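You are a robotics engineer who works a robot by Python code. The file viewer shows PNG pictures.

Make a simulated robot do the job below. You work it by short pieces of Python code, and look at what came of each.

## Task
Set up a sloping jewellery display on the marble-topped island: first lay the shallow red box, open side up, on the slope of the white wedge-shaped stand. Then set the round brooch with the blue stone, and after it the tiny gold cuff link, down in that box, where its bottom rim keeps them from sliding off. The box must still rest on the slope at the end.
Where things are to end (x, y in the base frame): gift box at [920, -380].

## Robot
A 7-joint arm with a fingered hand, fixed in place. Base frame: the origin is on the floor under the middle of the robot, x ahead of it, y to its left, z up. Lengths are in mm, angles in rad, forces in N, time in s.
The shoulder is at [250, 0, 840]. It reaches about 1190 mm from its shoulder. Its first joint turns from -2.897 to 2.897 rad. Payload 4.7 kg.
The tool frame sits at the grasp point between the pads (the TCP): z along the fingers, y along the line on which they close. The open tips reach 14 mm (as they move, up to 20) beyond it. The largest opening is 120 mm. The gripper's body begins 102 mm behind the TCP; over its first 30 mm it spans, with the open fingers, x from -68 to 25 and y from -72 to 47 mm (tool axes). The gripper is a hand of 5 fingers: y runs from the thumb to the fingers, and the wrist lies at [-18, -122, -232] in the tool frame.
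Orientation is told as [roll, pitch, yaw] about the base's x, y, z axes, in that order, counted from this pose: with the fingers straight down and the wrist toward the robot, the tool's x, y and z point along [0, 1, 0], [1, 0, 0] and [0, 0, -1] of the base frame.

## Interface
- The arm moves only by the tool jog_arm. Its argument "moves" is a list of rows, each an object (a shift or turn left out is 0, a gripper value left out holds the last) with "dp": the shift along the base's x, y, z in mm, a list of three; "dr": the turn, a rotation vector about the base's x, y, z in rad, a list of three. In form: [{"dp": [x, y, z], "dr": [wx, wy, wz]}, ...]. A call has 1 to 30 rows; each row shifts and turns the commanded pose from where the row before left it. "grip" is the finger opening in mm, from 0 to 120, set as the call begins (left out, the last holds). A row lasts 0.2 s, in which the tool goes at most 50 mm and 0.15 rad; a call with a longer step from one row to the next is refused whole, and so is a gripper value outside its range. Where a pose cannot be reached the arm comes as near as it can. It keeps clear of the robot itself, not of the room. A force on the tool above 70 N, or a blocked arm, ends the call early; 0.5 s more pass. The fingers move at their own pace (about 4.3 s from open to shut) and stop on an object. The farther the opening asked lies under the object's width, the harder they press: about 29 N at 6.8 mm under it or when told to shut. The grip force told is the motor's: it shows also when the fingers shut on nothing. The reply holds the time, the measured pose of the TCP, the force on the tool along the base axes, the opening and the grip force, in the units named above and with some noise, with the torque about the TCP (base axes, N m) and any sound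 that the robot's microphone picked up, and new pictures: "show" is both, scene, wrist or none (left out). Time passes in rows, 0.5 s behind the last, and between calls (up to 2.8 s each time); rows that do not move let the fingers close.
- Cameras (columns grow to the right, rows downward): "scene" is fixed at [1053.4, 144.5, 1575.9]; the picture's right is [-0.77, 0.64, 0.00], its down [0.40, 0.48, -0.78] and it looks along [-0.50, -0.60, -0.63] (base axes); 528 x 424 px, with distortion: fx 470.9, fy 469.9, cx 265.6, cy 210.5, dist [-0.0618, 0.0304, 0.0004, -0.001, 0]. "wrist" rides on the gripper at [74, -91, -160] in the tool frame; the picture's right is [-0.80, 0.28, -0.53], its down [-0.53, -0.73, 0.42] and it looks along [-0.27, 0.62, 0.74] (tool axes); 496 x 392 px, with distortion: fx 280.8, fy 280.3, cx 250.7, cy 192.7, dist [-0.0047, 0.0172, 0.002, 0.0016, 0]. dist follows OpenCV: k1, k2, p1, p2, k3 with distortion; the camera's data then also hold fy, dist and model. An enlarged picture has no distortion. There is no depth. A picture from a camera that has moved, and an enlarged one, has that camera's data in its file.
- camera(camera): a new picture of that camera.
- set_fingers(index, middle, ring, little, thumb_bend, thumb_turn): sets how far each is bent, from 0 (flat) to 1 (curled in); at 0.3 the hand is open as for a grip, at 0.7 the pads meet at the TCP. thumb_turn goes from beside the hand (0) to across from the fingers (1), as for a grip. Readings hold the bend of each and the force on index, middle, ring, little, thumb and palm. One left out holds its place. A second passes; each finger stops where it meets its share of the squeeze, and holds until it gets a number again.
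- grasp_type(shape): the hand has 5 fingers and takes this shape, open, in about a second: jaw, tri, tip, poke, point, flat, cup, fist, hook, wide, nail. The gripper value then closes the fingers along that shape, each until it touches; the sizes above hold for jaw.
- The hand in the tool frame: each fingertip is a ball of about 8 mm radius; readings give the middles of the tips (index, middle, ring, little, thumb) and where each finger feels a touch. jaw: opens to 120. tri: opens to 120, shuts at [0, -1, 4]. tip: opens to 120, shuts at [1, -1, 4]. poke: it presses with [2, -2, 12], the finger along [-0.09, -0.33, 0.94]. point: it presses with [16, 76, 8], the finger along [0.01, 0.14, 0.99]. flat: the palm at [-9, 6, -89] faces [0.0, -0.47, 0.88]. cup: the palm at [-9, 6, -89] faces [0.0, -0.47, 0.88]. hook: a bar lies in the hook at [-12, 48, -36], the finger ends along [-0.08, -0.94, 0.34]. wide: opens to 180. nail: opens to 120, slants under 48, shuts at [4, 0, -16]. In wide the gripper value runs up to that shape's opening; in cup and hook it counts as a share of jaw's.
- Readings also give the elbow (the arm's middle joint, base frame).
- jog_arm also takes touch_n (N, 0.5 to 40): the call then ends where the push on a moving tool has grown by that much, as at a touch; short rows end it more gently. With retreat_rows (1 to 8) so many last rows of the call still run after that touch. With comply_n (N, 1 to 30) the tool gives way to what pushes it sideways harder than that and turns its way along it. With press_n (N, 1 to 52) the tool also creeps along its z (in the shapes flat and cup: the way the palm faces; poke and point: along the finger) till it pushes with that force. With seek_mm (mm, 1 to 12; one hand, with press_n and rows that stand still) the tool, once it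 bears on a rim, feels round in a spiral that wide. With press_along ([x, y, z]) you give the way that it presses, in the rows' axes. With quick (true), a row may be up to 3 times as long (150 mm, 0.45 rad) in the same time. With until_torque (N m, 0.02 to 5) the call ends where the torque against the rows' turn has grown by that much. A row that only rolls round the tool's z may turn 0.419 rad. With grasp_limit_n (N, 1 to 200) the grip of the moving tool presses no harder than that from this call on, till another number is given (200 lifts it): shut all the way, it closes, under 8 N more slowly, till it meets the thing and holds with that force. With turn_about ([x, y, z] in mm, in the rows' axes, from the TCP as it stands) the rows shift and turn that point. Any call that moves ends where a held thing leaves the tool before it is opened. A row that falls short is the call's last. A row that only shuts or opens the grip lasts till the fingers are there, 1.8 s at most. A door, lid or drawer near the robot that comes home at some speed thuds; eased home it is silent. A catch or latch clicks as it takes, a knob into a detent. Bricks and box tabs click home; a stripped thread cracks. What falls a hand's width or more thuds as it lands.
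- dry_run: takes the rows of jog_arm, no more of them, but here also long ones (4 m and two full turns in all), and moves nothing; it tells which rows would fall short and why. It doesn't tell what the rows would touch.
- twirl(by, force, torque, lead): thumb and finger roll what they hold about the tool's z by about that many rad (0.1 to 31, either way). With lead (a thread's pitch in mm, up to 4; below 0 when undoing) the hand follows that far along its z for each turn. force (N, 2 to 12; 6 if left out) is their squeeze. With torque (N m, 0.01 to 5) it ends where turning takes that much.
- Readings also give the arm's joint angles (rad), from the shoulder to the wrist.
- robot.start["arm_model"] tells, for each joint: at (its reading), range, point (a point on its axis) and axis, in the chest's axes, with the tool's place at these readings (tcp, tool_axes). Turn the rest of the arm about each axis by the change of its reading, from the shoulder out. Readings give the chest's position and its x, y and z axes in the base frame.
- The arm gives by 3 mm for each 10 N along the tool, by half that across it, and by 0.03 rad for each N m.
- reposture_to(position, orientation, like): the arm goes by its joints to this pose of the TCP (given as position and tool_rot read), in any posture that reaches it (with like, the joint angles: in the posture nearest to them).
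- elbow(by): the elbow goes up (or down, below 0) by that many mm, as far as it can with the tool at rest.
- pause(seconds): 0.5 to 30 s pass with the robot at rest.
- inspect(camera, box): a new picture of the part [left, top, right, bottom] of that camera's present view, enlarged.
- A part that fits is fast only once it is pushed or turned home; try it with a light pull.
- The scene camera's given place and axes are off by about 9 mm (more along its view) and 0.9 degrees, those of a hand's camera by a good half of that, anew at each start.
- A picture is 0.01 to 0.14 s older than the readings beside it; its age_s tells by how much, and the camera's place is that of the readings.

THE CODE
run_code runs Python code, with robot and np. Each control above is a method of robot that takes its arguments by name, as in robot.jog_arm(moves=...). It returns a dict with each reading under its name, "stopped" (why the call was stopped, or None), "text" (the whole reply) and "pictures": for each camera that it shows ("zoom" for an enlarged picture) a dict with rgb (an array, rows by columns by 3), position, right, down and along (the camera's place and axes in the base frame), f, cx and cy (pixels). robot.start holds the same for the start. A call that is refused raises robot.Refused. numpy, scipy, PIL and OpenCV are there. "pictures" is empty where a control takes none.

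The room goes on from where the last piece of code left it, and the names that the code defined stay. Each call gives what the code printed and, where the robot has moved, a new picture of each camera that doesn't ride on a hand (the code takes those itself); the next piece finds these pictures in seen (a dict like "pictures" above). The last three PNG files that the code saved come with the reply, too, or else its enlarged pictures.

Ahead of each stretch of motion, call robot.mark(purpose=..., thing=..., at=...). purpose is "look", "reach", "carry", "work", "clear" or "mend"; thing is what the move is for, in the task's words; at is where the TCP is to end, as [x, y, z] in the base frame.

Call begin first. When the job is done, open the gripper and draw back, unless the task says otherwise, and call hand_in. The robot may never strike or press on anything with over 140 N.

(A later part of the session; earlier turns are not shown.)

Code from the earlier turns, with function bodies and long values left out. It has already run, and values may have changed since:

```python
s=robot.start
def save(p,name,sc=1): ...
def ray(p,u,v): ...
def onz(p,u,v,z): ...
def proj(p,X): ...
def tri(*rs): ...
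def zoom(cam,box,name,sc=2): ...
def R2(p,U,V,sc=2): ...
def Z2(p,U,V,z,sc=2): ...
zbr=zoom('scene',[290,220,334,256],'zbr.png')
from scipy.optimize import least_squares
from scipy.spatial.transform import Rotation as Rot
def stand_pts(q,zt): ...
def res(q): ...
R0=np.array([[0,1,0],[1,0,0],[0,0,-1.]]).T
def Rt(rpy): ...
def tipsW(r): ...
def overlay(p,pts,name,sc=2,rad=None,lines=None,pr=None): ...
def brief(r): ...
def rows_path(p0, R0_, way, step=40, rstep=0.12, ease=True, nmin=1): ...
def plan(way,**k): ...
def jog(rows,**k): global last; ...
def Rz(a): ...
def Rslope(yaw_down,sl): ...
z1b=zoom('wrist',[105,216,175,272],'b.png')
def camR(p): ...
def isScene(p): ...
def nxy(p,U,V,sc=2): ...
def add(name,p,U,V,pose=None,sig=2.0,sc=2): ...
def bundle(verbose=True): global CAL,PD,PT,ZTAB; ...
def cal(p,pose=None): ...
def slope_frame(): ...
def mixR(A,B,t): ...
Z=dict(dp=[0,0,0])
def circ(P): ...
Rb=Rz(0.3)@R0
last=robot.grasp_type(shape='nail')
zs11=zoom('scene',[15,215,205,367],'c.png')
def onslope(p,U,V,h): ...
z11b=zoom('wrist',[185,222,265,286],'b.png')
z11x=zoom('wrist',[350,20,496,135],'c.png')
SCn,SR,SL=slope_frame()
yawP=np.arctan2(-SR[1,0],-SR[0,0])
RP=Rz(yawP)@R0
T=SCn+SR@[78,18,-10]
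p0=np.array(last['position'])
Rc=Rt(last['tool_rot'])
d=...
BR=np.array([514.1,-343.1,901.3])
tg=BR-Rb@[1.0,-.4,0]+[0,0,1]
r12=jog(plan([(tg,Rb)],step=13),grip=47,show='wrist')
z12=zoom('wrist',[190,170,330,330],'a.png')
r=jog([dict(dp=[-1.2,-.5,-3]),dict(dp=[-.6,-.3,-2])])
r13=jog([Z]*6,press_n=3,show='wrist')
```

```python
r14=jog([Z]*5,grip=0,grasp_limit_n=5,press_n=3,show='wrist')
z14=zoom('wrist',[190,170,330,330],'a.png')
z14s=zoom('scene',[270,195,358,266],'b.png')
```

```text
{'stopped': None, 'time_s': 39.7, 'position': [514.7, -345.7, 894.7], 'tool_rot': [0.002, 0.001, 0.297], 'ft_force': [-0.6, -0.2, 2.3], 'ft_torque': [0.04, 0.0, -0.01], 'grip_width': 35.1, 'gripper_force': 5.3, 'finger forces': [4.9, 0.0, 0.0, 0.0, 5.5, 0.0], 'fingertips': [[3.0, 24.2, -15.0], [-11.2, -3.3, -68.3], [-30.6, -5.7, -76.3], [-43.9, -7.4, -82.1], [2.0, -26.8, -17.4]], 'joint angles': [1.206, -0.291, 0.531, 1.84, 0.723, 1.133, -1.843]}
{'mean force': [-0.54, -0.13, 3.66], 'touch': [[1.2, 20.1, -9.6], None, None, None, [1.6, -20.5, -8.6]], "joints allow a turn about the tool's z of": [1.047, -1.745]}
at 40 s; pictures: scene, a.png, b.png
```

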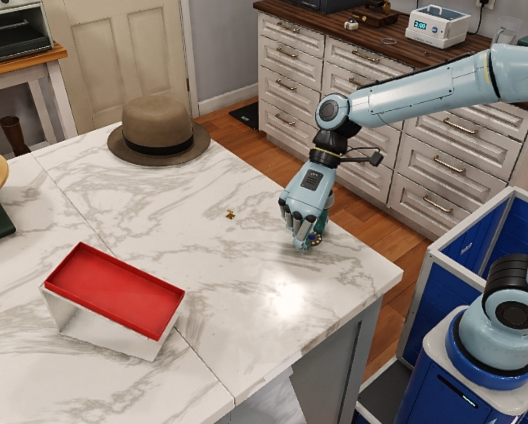

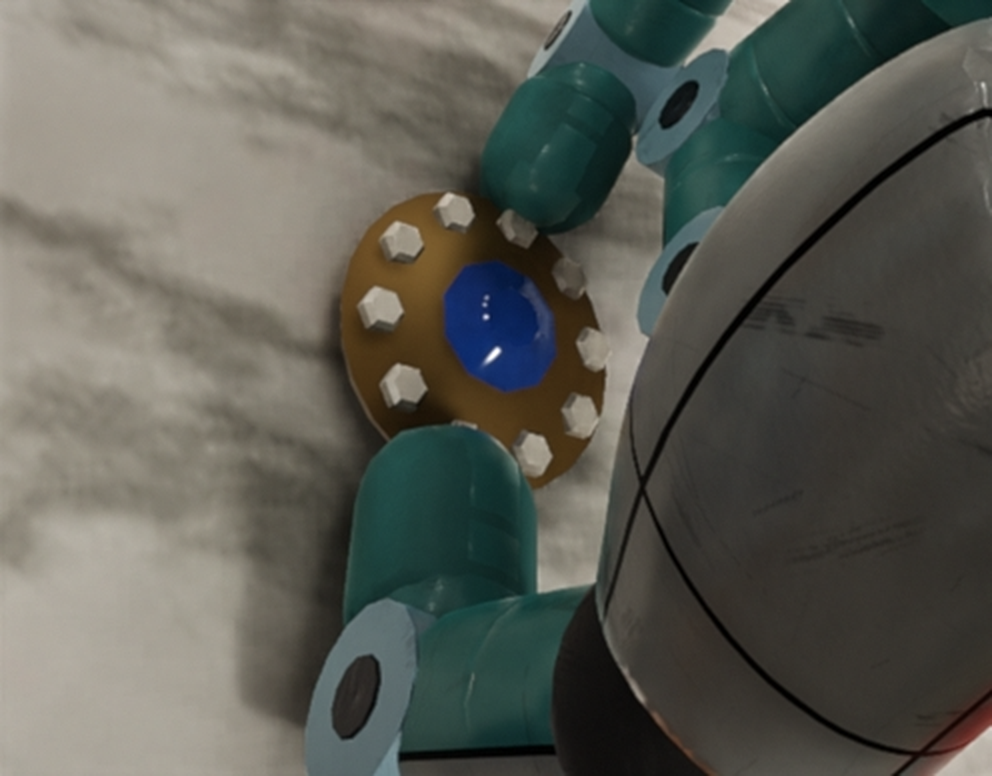

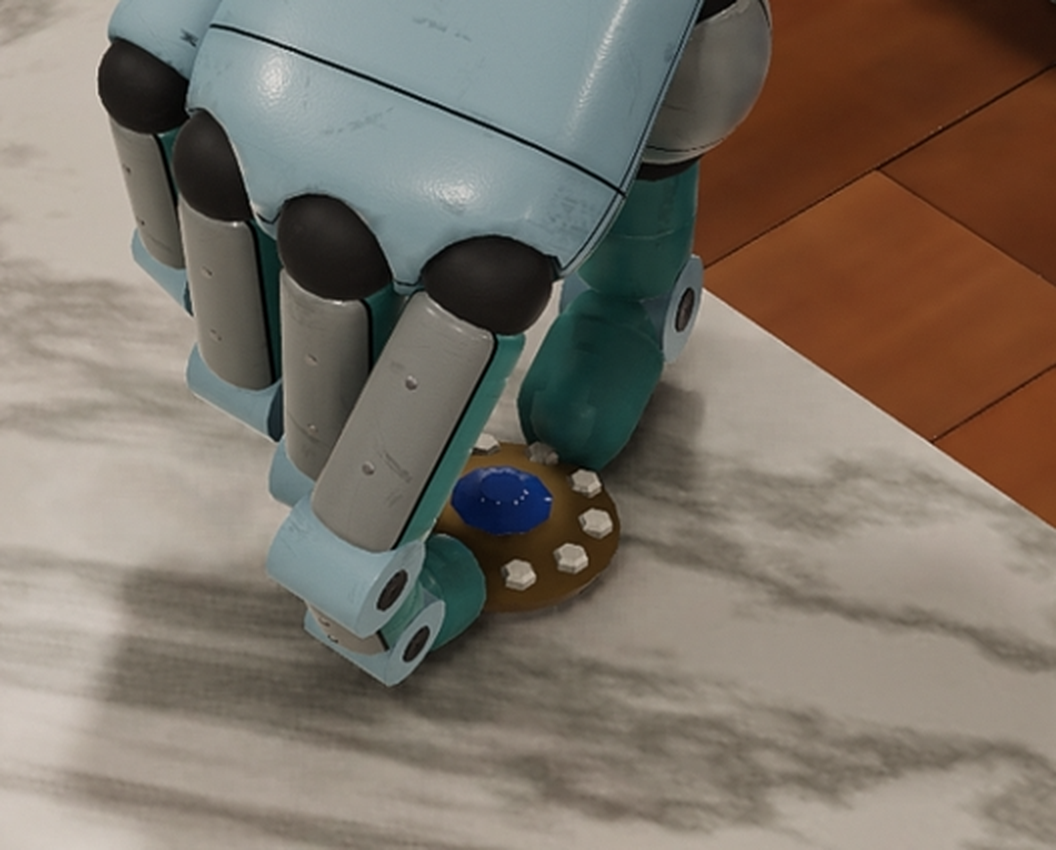

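```python
robot.mark(purpose='carry',thing='round brooch with the blue stone',at=[893,-319,975])
r15=jog([dict(dp=[0,0,d]) for d in(4,8,8,6)],show='wrist')
z15=zoom('wrist',[190,170,330,330],'a.png')
z15s=zoom('scene',[270,188,358,259],'b.png')
```

```text
{'stopped': None, 'time_s': 40.9, 'position': [514.6, -346.1, 919.4], 'tool_rot': [0.002, 0.001, 0.297], 'ft_force': [-0.3, -1.1, -0.3], 'ft_torque': [0.0, -0.02, -0.03], 'grip_width': 34.3, 'gripper_force': 5.2, 'finger forces': [3.7, 0.1, 0.0, 0.0, 4.1, 0.0], 'fingertips': [[2.8, 25.1, -15.1], [-11.2, -3.3, -68.3], [-30.6, -5.7, -76.3], [-43.9, -7.4, -82.1], [2.2, -27.5, -16.0]], 'joint angles': [1.206, -0.297, 0.503, 1.819, 0.707, 1.175, -1.805]}
{'touch': [[-0.6, 19.8, -8.0], None, None, None, [0.3, -21.0, -8.5]], "joints allow a turn about the tool's z of": [1.047, -1.745]}
at 41 s; pictures: scene, a.png, b.png
```

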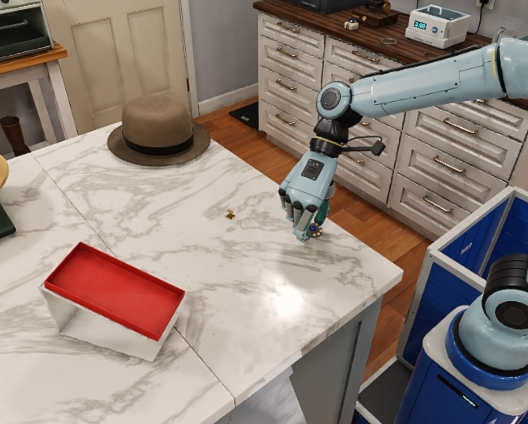

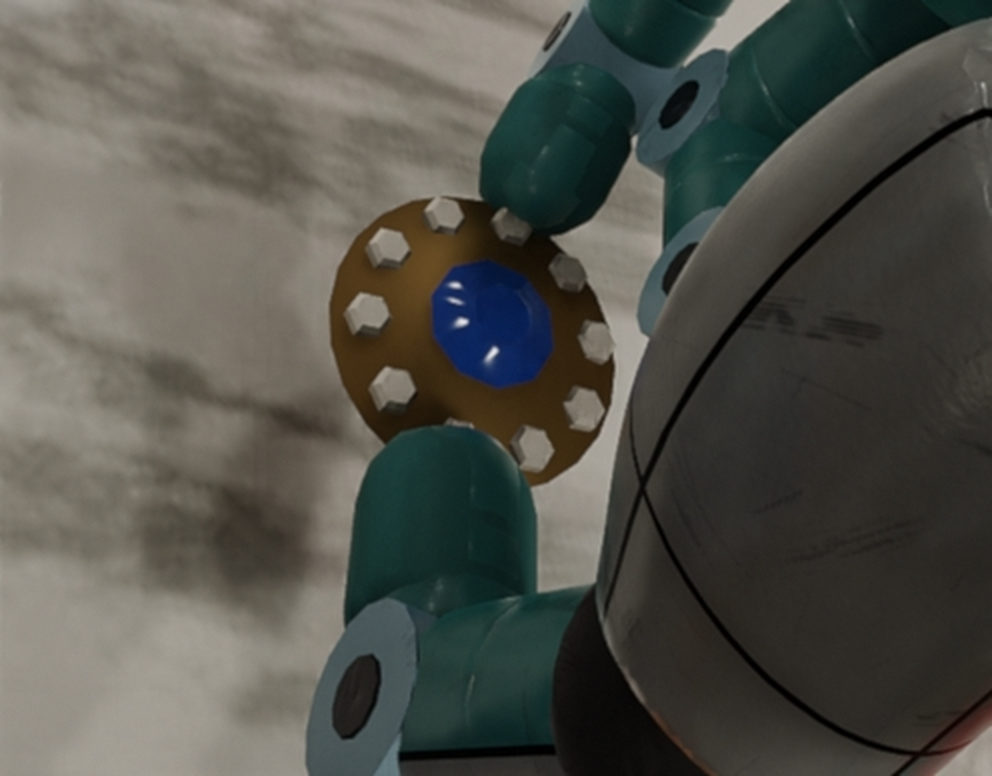

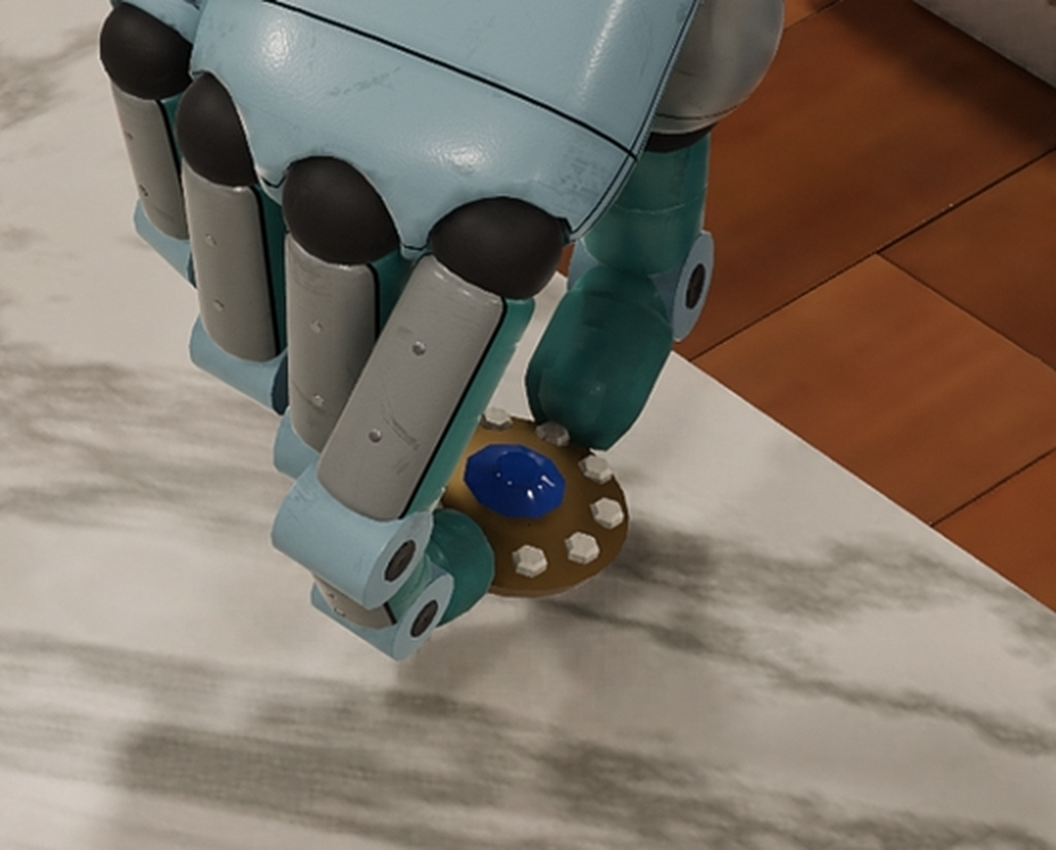

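```python
def pearls(p):
    im=np.asarray(p['rgb']).astype(np.uint8);return im
def fit_brooch(obs,P,R,x0=(0,0,-9,0,0)):
    # obs: list of (calibrated picture, pearl pixels, stone pixel); pearls ring radius rp at height hp under stone top
    def f(q):
        c=q[:3];Q=Rot.from_rotvec([q[3],q[4],0]).as_matrix();up=Q@[0,0,-1.];out=[]
        for p,pl,st in obs:
            for U,V in pl:
                o,d=R2(p,U,V);o=R.T@(o-P);d=R.T@d;cc=c+up*HP
                X=o+d*((cc-o)@up)/(d@up);out.append(np.linalg.norm(X-cc)-RPL)
            o,d=R2(p,*st);o=R.T@(o-P);d=R.T@d;out+=list(np.cross(c+up*12.1-o,d))
        return np.array(out)
    o=least_squares(f,x0);return o.x,np.abs(o.fun).max()
pl1=[(425,203),(549,192),(656,249),(709,351),(688,464),(599,546),(472,563),(359,508),(305,399),(333,281)]
pl0=[(490,283),(604,301),(688,362),(708,441),(657,509),(552,541),(436,521),(352,461),(335,382),(388,314)]
for z in(907,908,909,910): print(z,circ([Z2(cal(z1b,1),U,V,z) for U,V in pl1]),circ([Z2(cal(zbr),U,V,z) for U,V in pl0]))
z16=zoom('wrist',[190,170,330,330],'a.png')
print(np.abs(z16['rgb'].astype(float)-z15['rgb']).mean())
```

```text
907 (array([ 514.913, -343.137]), np.float64(16.65970410883827)) (array([ 512.525, -344.601]), np.float64(16.765657601844612))
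908 (array([ 514.536, -343.095]), np.float64(16.610532792319564)) (array([ 513.347, -343.855]), np.float64(16.740206553761354))
909 (array([ 514.16 , -343.053]), np.float64(16.561361475805157)) (array([ 514.17 , -343.109]), np.float64(16.71475550566681))
910 (array([ 513.784, -343.011]), np.float64(16.512190159293333)) (array([ 514.992, -342.362]), np.float64(16.68930445759406))
4.35749743653697
at 41 s; pictures: a.png
```

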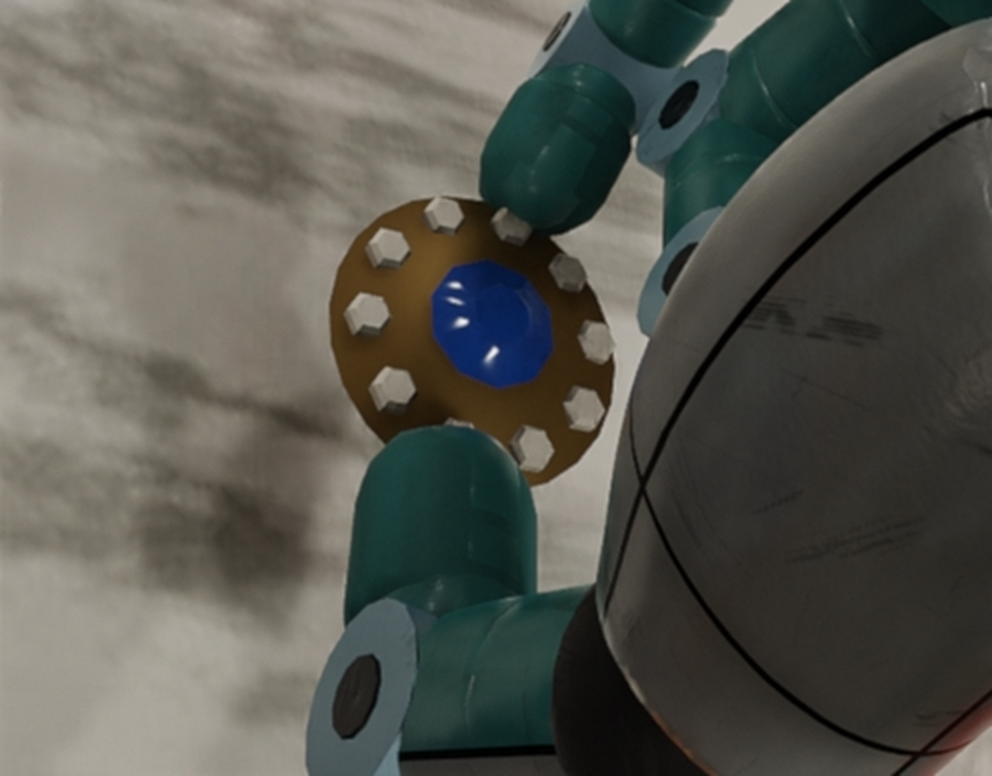

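```python
HP=7.7;RPL=16.63
P15=np.array(r15['position']);R15=Rt(r15['tool_rot'])
print(fit_brooch([(cal(z15),[(446,213),(513,225),(569,271),(598,341),(586,407),(534,448),(395,387),(370,313),(390,246)],(503,320)),(cal(z15s),[(497,415),(553,431),(597,463),(608,510),(583,545),(530,558)],(518,470))],P15,R15))
r17=jog(plan([([690,-325,945],mixR(Rb,RP,.7))],step=22,rstep=.11),show='wrist')
z17=zoom('wrist',[190,170,330,330],'a.png')
```

```text
(array([ 2.608,  0.423, -6.636,  0.005, -0.147]), np.float64(0.5040821429212485))
{'stopped': None, 'time_s': 43.6, 'position': [689.5, -325.4, 945.5], 'tool_rot': [0.001, 0.002, -0.603], 'ft_force': [-1.1, 0.7, -0.1], 'ft_torque': [-0.02, -0.03, 0.03], 'grip_width': 34.3, 'gripper_force': 4.4, 'finger forces': [4.4, 0.0, 0.1, 0.0, 4.2, 0.0], 'fingertips': [[2.8, 25.1, -15.1], [-11.2, -3.3, -68.3], [-30.6, -5.7, -76.3], [-43.9, -7.4, -82.1], [2.2, -27.5, -16.0]], 'joint angles': [0.686, -0.25, 0.377, 1.854, 0.099, 0.518, -0.152]}
{'touch': [[0.5, 19.6, -8.8], None, None, None, [1.3, -21.5, -8.4]], "joints allow a turn about the tool's z of": [0.0, -2.967]}
at 44 s; pictures: scene, a.png
```

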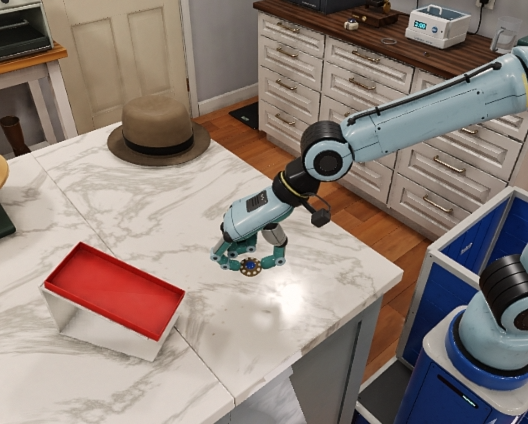

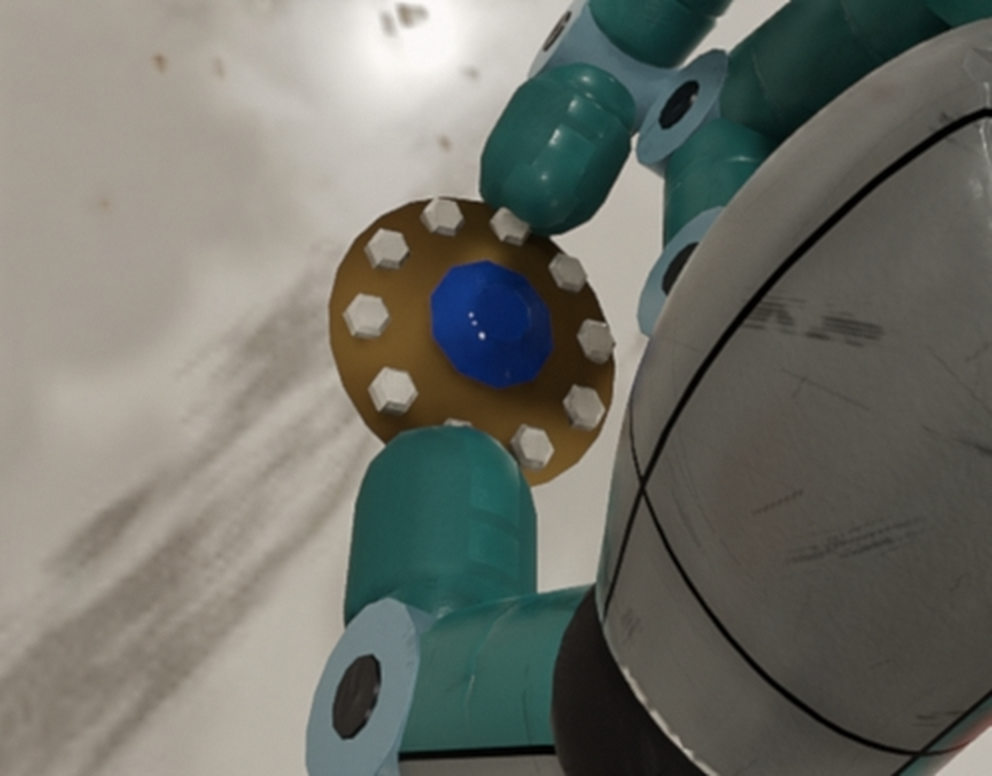

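```python
AM=s['arm_model'];CH=np.array([250.5,.2,840.1])
def fk(q,pts=False):
    Rr=np.eye(3);t=np.zeros(3);J=[]
    for i in range(7):
        a=np.array(AM['axis'][i]);a=a/np.linalg.norm(a);p=np.array(AM['point'][i])
        J.append((Rr@p+t+CH,Rr@a))
        Ri=Rot.from_rotvec(a*(q[i]-AM['at'][i])).as_matrix()
        t=t+Rr@(p-Ri@p);Rr=Rr@Ri
    P=Rr@np.array(AM['tcp'])+t+CH;R=Rr@np.array(AM['tool_axes']).T
    return (P,R,J) if pts else (P,R)
def ik(q,P,R):
    q=np.array(q,float)
    for _ in range(40):
        p,r,J=fk(q,True);e=np.r_[(P-p)/500,Rot.from_matrix(R@r.T).as_rotvec()]
        M=np.array([np.r_[np.cross(a,p-o)/500,a] for o,a in J]).T
        q+=M.T@np.linalg.solve(M@M.T+1e-5*np.eye(6),e)
    return q
def simrows(rows):
    q=np.array(last['joint angles']);P=np.array(last['position']);R=Rt(last['tool_rot']);out=[]
    for rw in rows:
        P=P+rw['dp'];R=Rot.from_rotvec(rw.get('dr',[0,0,0])).as_matrix()@R;q=ik(q,P,R);out.append((P,R,q))
    return out
print(fk(last['joint angles'])[0],last['position'])
T=SCn+SR@[78,16,-8]
rows=plan([([770,-320,1012],mixR(Rb,RP,.85)),(T+[0,0,45],RP)],step=20)
for P,R,q in simrows(rows+[dict(dp=[0,0,-45])]): print(P.round(),q)
print(robot.dry_run(moves=rows+[dict(dp=[0,0,-45])])['text'])
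z17s=zoom('scene',[200,210,300,290],'b.png')
z17w=zoom('wrist',[200,110,380,360],'c.png')
```

```text
[ 691.164 -324.878  947.272] [689.5, -325.4, 945.5]
[ 694. -325.  951.] [ 0.679 -0.245  0.371  1.845  0.078  0.528 -0.118]
[ 704. -324.  963.] [ 0.656 -0.231  0.356  1.82   0.017  0.553 -0.025]
[ 717. -323.  978.] [ 0.625 -0.21   0.338  1.783 -0.056  0.587  0.089]
[ 731. -321.  992.] [ 0.595 -0.186  0.323  1.744 -0.121  0.623  0.194]
[ 746. -321. 1002.] [ 0.566 -0.16   0.312  1.704 -0.18   0.657  0.29 ]
[ 762. -320. 1010.] [ 0.539 -0.131  0.304  1.665 -0.233  0.687  0.38 ]
[ 778. -320. 1013.] [ 0.514 -0.1    0.298  1.627 -0.279  0.712  0.459]
[ 795. -320. 1016.] [ 0.49  -0.067  0.293  1.588 -0.318  0.738  0.528]
[ 812. -320. 1019.] [ 0.468 -0.03   0.287  1.546 -0.353  0.766  0.592]
[ 830. -320. 1021.] [ 0.446  0.009  0.28   1.501 -0.384  0.795  0.652]
[ 850. -320. 1022.] [ 0.426  0.052  0.272  1.454 -0.411  0.826  0.708]
[ 869. -320. 1023.] [ 0.406  0.097  0.262  1.403 -0.435  0.859  0.759]
[ 884. -320. 1024.] [ 0.392  0.134  0.254  1.363 -0.452  0.885  0.794]
[ 892. -320. 1024.] [ 0.386  0.151  0.25   1.344 -0.459  0.897  0.81 ]
[ 892. -320.  979.] [ 0.386  0.141  0.297  1.401 -0.496  0.814  0.867]
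every row is in reach
fingertips at the last pose, as now bent (base frame): [[908.0, -339.0, 993.0], [881.0, -323.0, 1046.0], [863.0, -331.0, 1054.0], [851.0, -337.0, 1060.0], [879.0, -296.0, 994.0]]
at 44 s; pictures: scene, b.png, c.png
```

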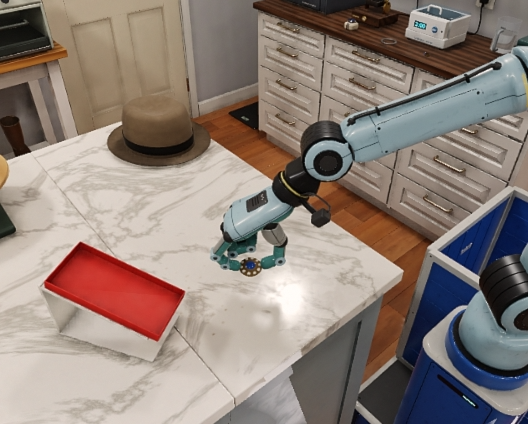

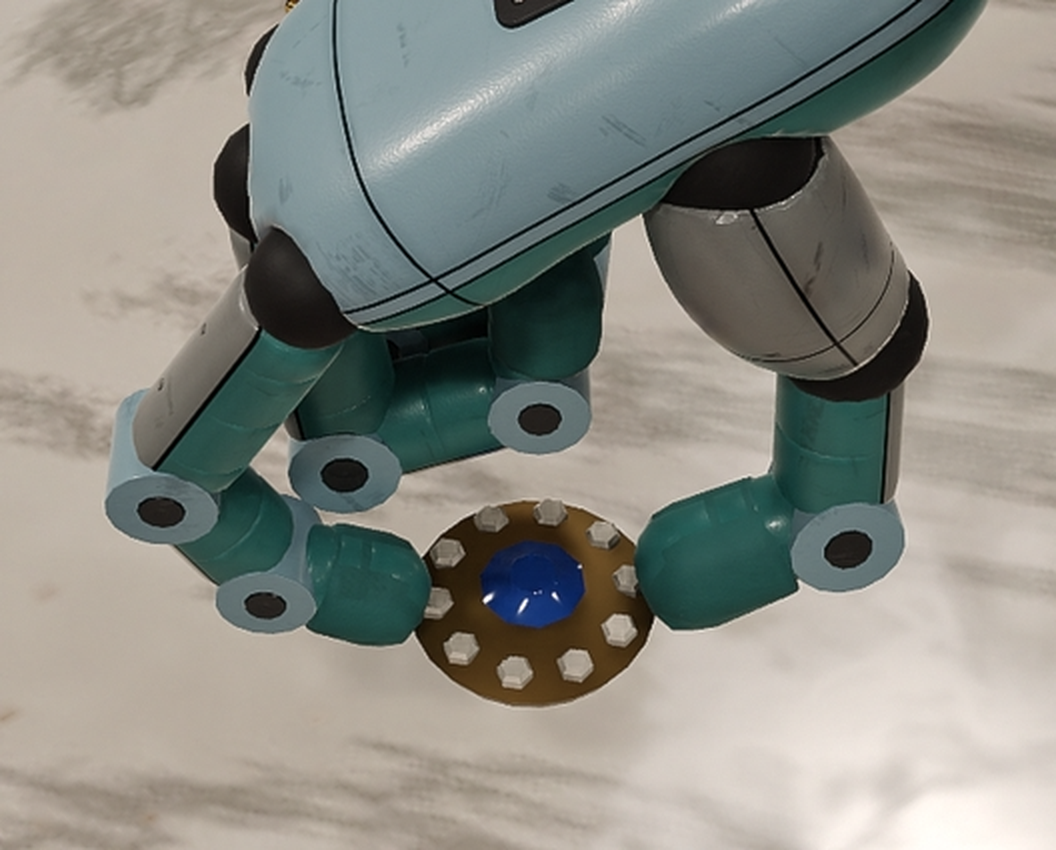

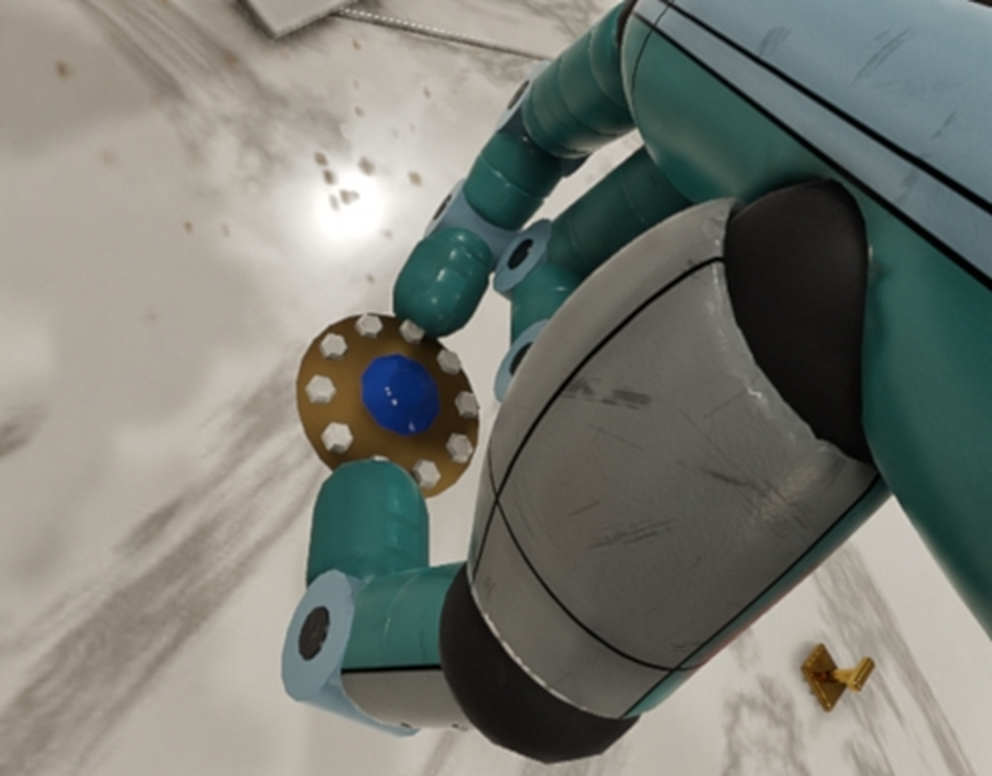

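```python
P17=np.array(r17['position']);R17=Rt(r17['tool_rot']);JN={}
for n,a,b in[('tIP',(314,631),(848,548)),('iDIP',(441,210),(266,605)),('iPIP',(518,95),(161,511)),('mPIP',(520,253),(345,474))]:
    X,m=tri(R2(cal(z17w),*a),R2(cal(z17s),*b));JN[n]=R17.T@(X-P17);print(n,JN[n],m[0])
def caps(a,b,r0,r1,n=6): return [(np.array(a)*(1-t)+np.array(b)*t,r0*(1-t)+r1*t) for t in np.linspace(0,1,n)]
def hand_spheres(op=0):
    ft=np.array(last['fingertips']);o=np.array([0,op,0]);sx=np.array([10,0,0])
    return dict(index=caps(ft[0]+o,JN['iDIP']-sx+o,8.7,9)+caps(JN['iDIP']-sx+o,JN['iPIP']-sx+o,9,10),thumb=caps(ft[4]-o,JN['tIP']-sx-o,9.5,10.5),
      curl=caps(JN['mPIP']-sx,JN['mPIP']-sx+[-45,0,-10],11,11))
def boxdist(L):
    # L in slope frame (x,y,-h)
    p=np.array([L[0],L[1],-L[2]]);out=[]
    for lo,hi in[((-86.5,-47,-4),(106.5,46,2)),((104.2,-47,0),(106.5,46,18.3)),((-86.5,-47,0),(106.5,-44.7,18.3)),((-86.5,43.5,0),(106.5,46.5,18.3))]:
        d=np.maximum(np.array(lo)-p,p-np.array(hi));out.append(np.linalg.norm(np.maximum(d,0))+min(d.max(),0))
    return min(out)
def clear(P,R,sph): return {k:round(float(min(boxdist((P+R@c-SCn)@SR)-r for c,r in v)),1) for k,v in sph.items()}
Q=Rot.from_rotvec([0,-.16,0]).as_matrix()
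brs=[(np.array([2.6,.4,-6.6])+Q@[rr*np.cos(a),rr*np.sin(a),zz],0) for a in np.linspace(0,6.28,24) for rr,zz in[(19.5,0),(21,-4)]]
RPb=Rot.from_rotvec(-SR[:,1]*np.radians(3)).as_matrix()@RP;print('rel tilt',np.degrees(np.arccos(RPb[:,2]@SR[:,2])))
TB=SCn+SR@[71,15.5,-4.8];print(TB)
print(clear(TB,RPb,dict(hand_spheres(),br=brs)),clear(TB,RPb,hand_spheres(5.5)))
rows=plan([([785,-322,1003],mixR(Rb,RP,.88)),([850,-324,1010],mixR(Rb,RPb,.97)),(TB+[0,0,22],RPb)],step=20)
for P,R,q in simrows(rows): print(P.round(),clear(P,R,dict(hand_spheres(),br=brs)))
```

```text
tIP [ 12.498 -51.919 -27.005] 0.29090986212531056
iDIP [ 12.267  45.361 -21.905] 0.09654023912608248
iPIP [ 15.171  61.168 -48.189] 0.06961118254915512
mPIP [ -0.326  31.032 -38.839] 0.040825473069232496
rel tilt 15.084933239599936
[ 895.384 -327.195  977.683]
{'index': 2.1, 'thumb': 4.5, 'curl': 15.0, 'br': 3.2} {'index': 0.7, 'thumb': 2.4, 'curl': 15.0}
[ 694. -325.  950.] {'index': 71.9, 'thumb': 141.6, 'curl': 100.1, 'br': 106.9}
[ 705. -324.  960.] {'index': 66.4, 'thumb': 130.0, 'curl': 91.7, 'br': 94.6}
[ 720. -323.  973.] {'index': 59.9, 'thumb': 115.1, 'curl': 81.8, 'br': 79.2}
[ 736. -323.  983.] {'index': 52.0, 'thumb': 101.0, 'curl': 73.7, 'br': 64.8}
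[ 752. -322.  992.] {'index': 44.8, 'thumb': 87.6, 'curl': 67.3, 'br': 52.0}
[ 768. -322.  999.] {'index': 38.4, 'thumb': 75.0, 'curl': 61.2, 'br': 40.8}
[ 785. -322. 1003.] {'index': 32.6, 'thumb': 63.3, 'curl': 55.0, 'br': 32.7}
[ 803. -322. 1006.] {'index': 29.2, 'thumb': 53.0, 'curl': 49.9, 'br': 30.4}
[ 821. -323. 1008.] {'index': 28.4, 'thumb': 46.1, 'curl': 46.7, 'br': 30.4}
[ 840. -324. 1010.] {'index': 31.6, 'thumb': 41.3, 'curl': 45.6, 'br': 31.8}
[ 858. -324. 1010.] {'index': 37.8, 'thumb': 37.0, 'curl': 45.3, 'br': 32.9}
[ 876. -326. 1006.] {'index': 32.9, 'thumb': 31.2, 'curl': 41.8, 'br': 29.5}
[ 889. -327. 1002.] {'index': 26.4, 'thumb': 26.9, 'curl': 37.7, 'br': 17.3}
[ 895. -327. 1000.] {'index': 20.9, 'thumb': 25.3, 'curl': 35.7, 'br': 11.7}
at 44 s; pictures: none, as the robot has not moved
```

```python
TB=SCn+SR@[71,14.5,-5.0]
robot.mark(purpose='carry',thing='round brooch with the blue stone',at=TB.round().tolist())
rows=plan([([785,-322,1003],mixR(Rb,RP,.88)),([850,-324,1010],mixR(Rb,RPb,.97)),(TB+[0,0,20],RPb)],step=20)
r18=jog(rows,show='wrist');print((np.array(r18['position'])-SCn)@SR)
z18=zoom('wrist',[150,130,370,380],'a.png')
z18s=zoom('scene',[95,255,215,351],'b.png')
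```

```text
{'stopped': None, 'time_s': 46.8, 'position': [893.5, -327.0, 998.4], 'tool_rot': [0.0, -0.056, -1.0], 'ft_force': [0.6, 0.4, 0.5], 'ft_torque': [0.0, 0.01, 0.03], 'grip_width': 34.3, 'gripper_force': 4.8, 'finger forces': [4.3, 0.1, 0.1, 0.0, 4.3, 0.1], 'fingertips': [[2.8, 25.1, -15.1], [-11.2, -3.3, -68.3], [-30.6, -5.7, -76.3], [-43.9, -7.4, -82.1], [2.2, -27.5, -16.0]], 'joint angles': [0.38, 0.119, 0.307, 1.388, -0.546, 0.803, 0.897]}
{'touch': [[1.0, 20.5, -9.4], None, None, None, [1.0, -20.5, -7.8]], "joints allow a turn about the tool's z of": [1.571, -2.618]}
[ 65.695  14.022 -24.861]
at 47 s; pictures: scene, a.png, b.png
```

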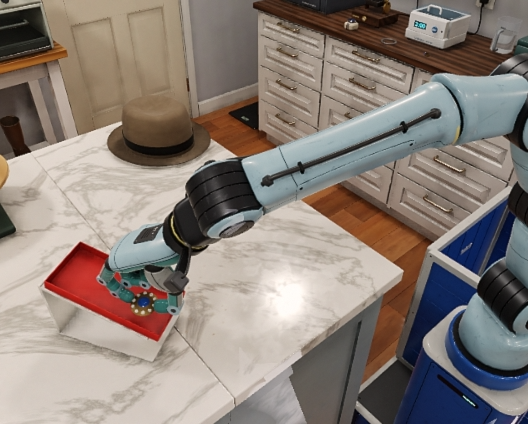

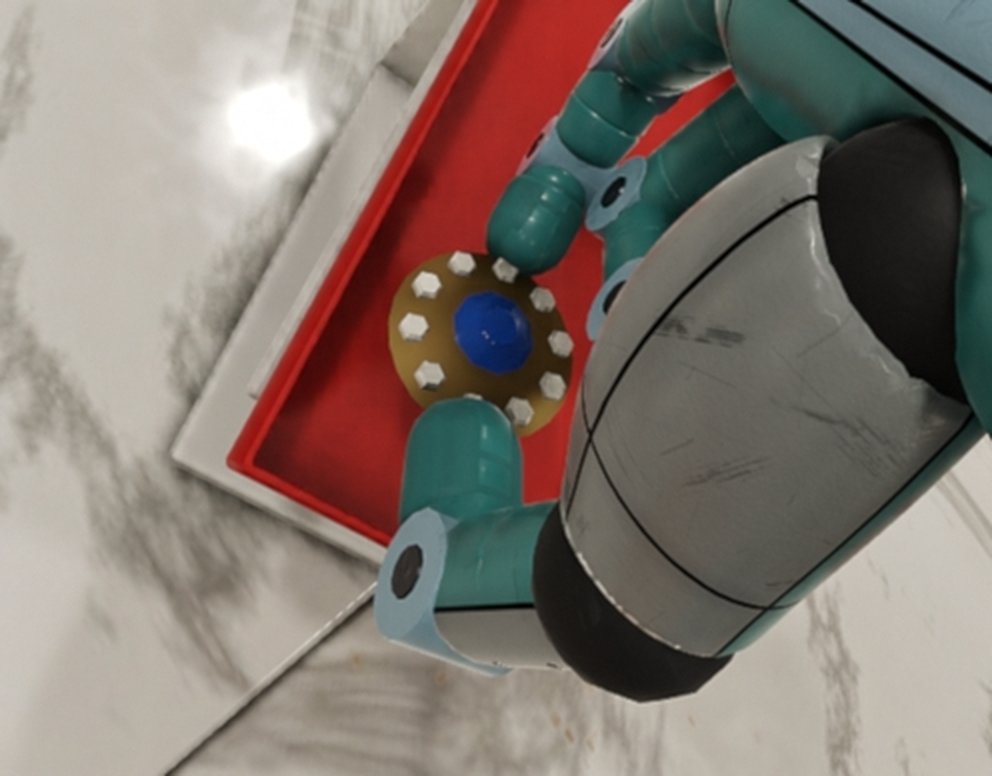

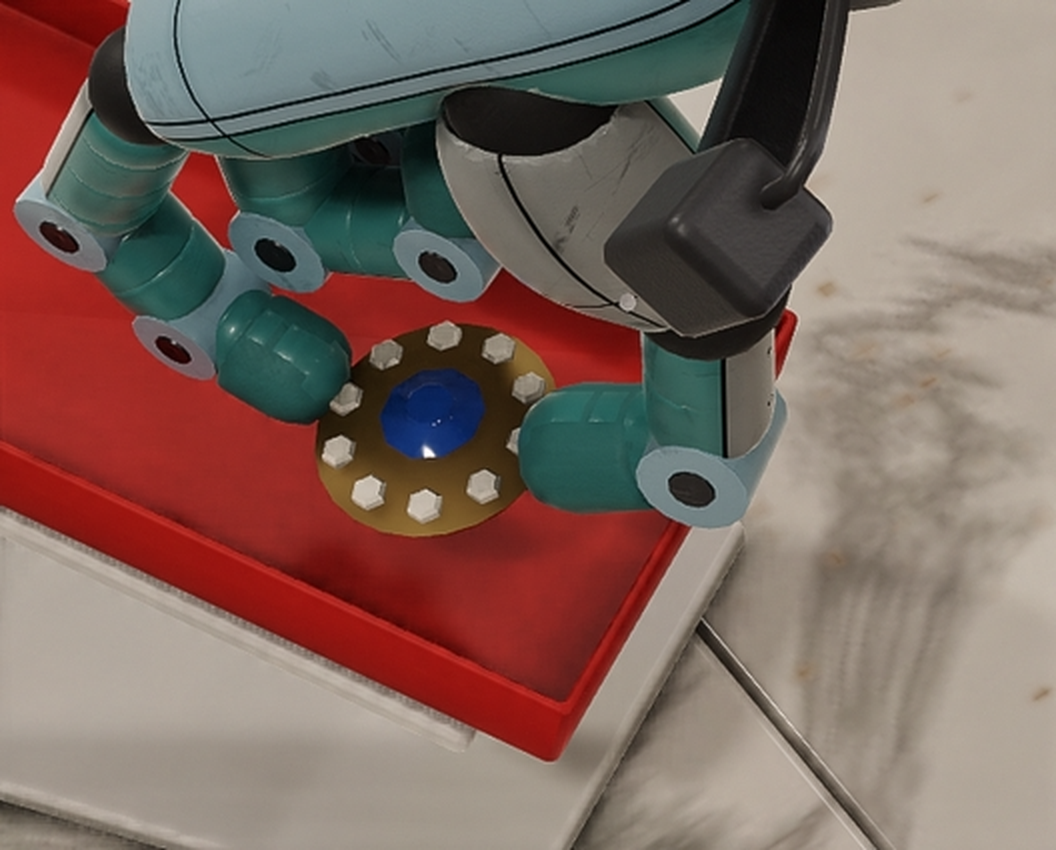

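```python
P18=np.array(r18['position']);R18=Rt(r18['tool_rot'])
for n,a,b in[('stone',(501,329),(433,402)),('inner corner',(252,465),(566,703)),('tIP',(407,570),(691,489)),('bottom corner',(227,465),(553,761)),('slope corner',(250,393),(467,741))]:
    X,m=tri(R2(cal(z18),*a),R2(cal(z18s),*b));print(n,(X-SCn)@SR,R18.T@(X-P18),m[0])
print(fit_brooch([(cal(z18),[(462,262),(506,269),(544,299),(562,343),(554,385),(520,411),(430,373),(414,326),(428,283)],(501,329)),(cal(z18s),[(444,334),(498,346),(528,386),(484,486),(424,505),(368,491),(338,450),(345,398),(386,352)],(433,402))],P18,R18))
# floor height: inner floor corner B seen from scene and wrist
print((tri(R2(cal(zs11),375,187),R2(cal(zs11),375,187.5))[0]) if False else [onslope(cal(zs11),375,187,h) for h in(0,2,4)],[onslope(cal(z11x,11),768,383,h) for h in(0,2,4)])
```

```text
stone [ 61.452  16.78  -41.041] [  2.757  -0.058 -16.727] 0.8912305004125594
inner corner [104.46   42.237 -13.051] [ 28.16  -34.48   21.363] 0.5774335630728534
tIP [109.857  19.081 -53.177] [  4.975 -49.96  -16.03 ] 0.21480925071028797
bottom corner [105.623  43.38    4.542] [ 29.31  -31.089  38.666] 0.3976015847267655
slope corner [90.33  46.754  4.668] [ 32.708 -16.282  34.861] 0.8158605478424586
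(array([ 0.915,  1.102, -4.067, -0.068, -0.174]), np.float64(1.4158087225730984))
[array([-84.312, -46.517,  -0.   ]), array([-83.495, -45.148,  -2.   ]), array([-82.678, -43.779,  -4.   ])] [array([-88.997,  51.871,  -0.   ]), array([-85.294,  47.73 ,  -2.   ]), array([-81.591,  43.589,  -4.   ])]
at 47 s; pictures: none, as the robot has not moved
```

```python
for n,uv in[('tIP',(691,489)),('iDIP',(173,349)),('iPIP',(60,237)),('mPIP',(275,256))]:
    o,d=R2(cal(z18s),*uv);X=P18+R18@JN[n];v=(X-o)-d*((X-o)@d);print(n,(-v)@SR)
print(onslope(cal(z18),252,465,18.2),onslope(cal(z18s),566,703,18.2))
print(onslope(cal(z18),227,465,0),onslope(cal(z18s),553,761,0))
```

```text
tIP [ 2.511 -0.543 -0.033]
iDIP [ 1.539 -0.555  0.076]
iPIP [ 2.067 -0.602  0.272]
mPIP [ 2.15  -0.474  0.252]
[104.193  43.467 -18.2  ] [105.668  45.024 -18.2  ]
[105.446  44.341  -0.   ] [106.556  45.775  -0.   ]
at 47 s; pictures: none, as the robot has not moved
```

```python
TB=SCn+SR@[70.5,15,-5.0]
mid=TB+[0,0,5]
rows=plan([(mid,RPb)],step=5,ease=False)+[dict(dp=[0,0,-1.25])]*4
r19=jog(rows,touch_n=1.5,show='wrist');P19=np.array(r19['position']);R19=Rt(r19['tool_rot']);print((P19-SCn)@SR,clear(P19,R19,dict(hand_spheres(),br=brs)),clear(P19,R19,hand_spheres(5)))
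z19=zoom('wrist',[150,130,370,380],'a.png')
z19s=zoom('scene',[95,255,215,351],'b.png')
```

```text
{'stopped': None, 'time_s': 48.8, 'position': [894.7, -328.7, 977.5], 'tool_rot': [-0.003, -0.047, -0.999], 'ft_force': [0.1, 0.6, -0.6], 'ft_torque': [0.01, -0.01, -0.03], 'grip_width': 32.8, 'gripper_force': 5.0, 'finger forces': [3.7, 0.0, 0.0, 0.0, 3.9, 0.0], 'fingertips': [[2.2, 25.5, -13.9], [-11.2, -3.3, -68.3], [-30.6, -5.7, -76.3], [-43.9, -7.4, -82.1], [2.6, -27.2, -15.6]], 'joint angles': [0.384, 0.126, 0.326, 1.4, -0.555, 0.775, 0.915]}
{'touch': [[1.0, 21.5, -6.4], None, None, None, [2.3, -19.2, -8.1]], "joints allow a turn about the tool's z of": [1.745, -2.618]}
[70.207 14.11  -4.348] {'index': 0.3, 'thumb': 4.4, 'curl': 14.3, 'br': 2.6} {'index': -1.1, 'thumb': 2.5, 'curl': 14.3}
at 49 s; pictures: scene, a.png, b.png
```

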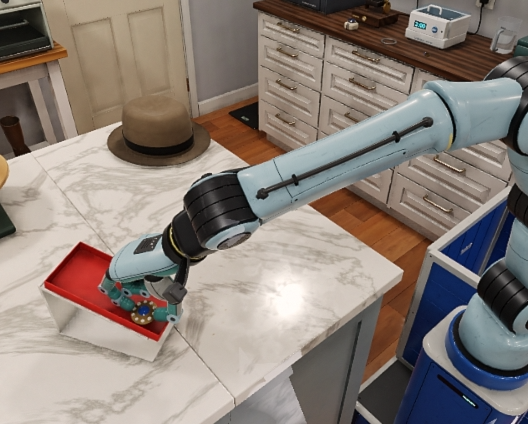

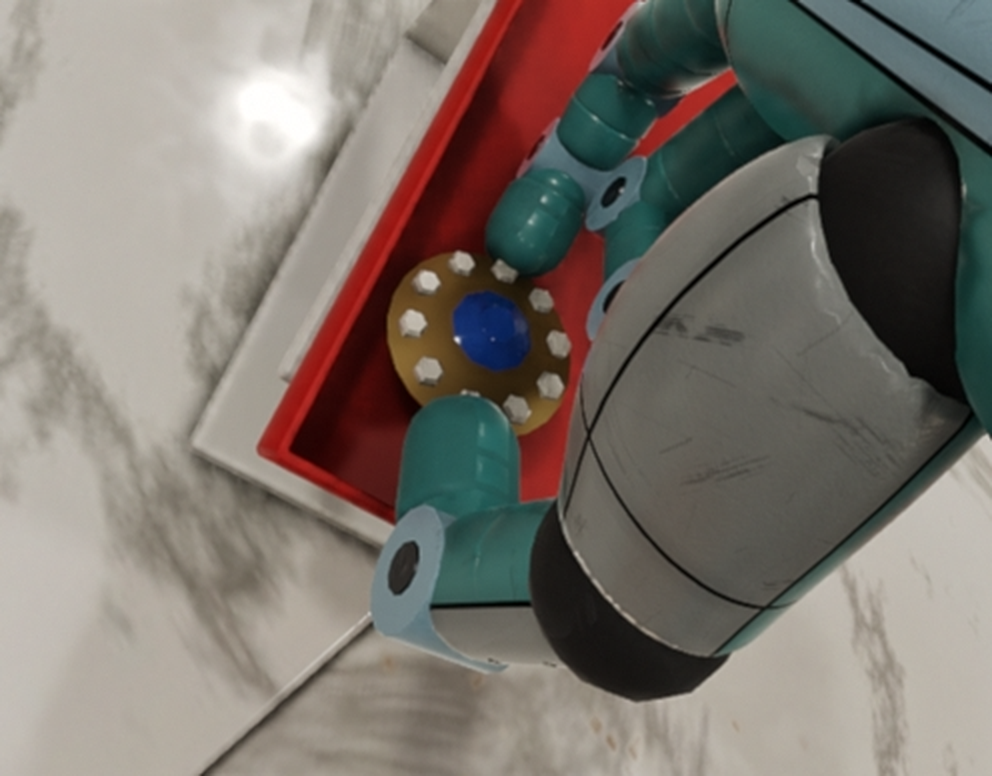

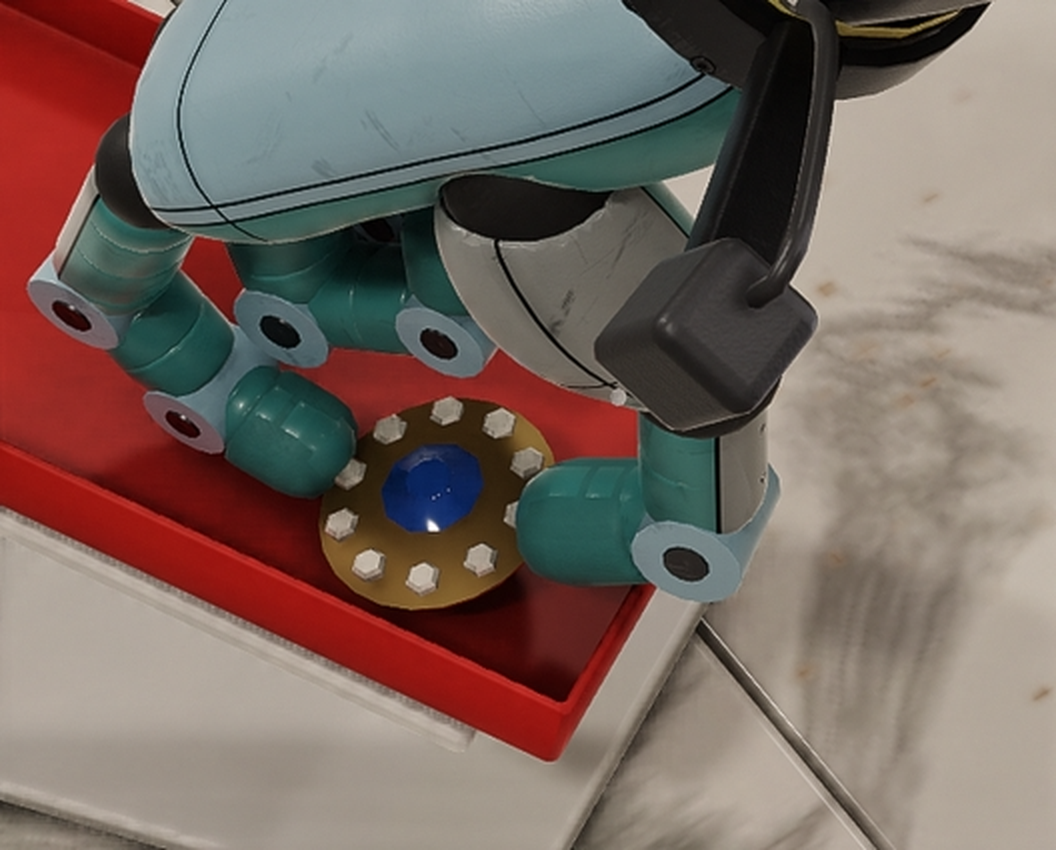

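```python
robot.mark(purpose='clear',thing='round brooch with the blue stone',at=(P19+[0,0,40]).round().tolist())
r20=jog([dict(dp=[0,0,.5]),dict(dp=[0,0,.5]),Z],grip=43,show='wrist')
z20=zoom('wrist',[150,130,370,380],'a.png')
z20s=zoom('scene',[95,255,215,351],'b.png')
```

```text
{'stopped': None, 'time_s': 50.6, 'position': [896.1, -328.4, 979.3], 'tool_rot': [-0.003, -0.047, -0.999], 'ft_force': [0.7, -0.4, -0.6], 'ft_torque': [0.01, 0.0, -0.01], 'grip_width': 43.6, 'gripper_force': 0.0, 'finger forces': [0.0, 0.0, 0.1, 0.0, 0.1, 0.1], 'fingertips': [[1.6, 30.8, -15.0], [-11.6, -3.5, -56.2], [-29.2, -7.8, -66.4], [-43.6, -9.6, -74.0], [1.9, -30.8, -15.9]], 'joint angles': [0.384, 0.126, 0.325, 1.398, -0.555, 0.777, 0.915]}
{"joints allow a turn about the tool's z of": [1.745, -2.618]}
at 51 s; pictures: scene, a.png, b.png
```

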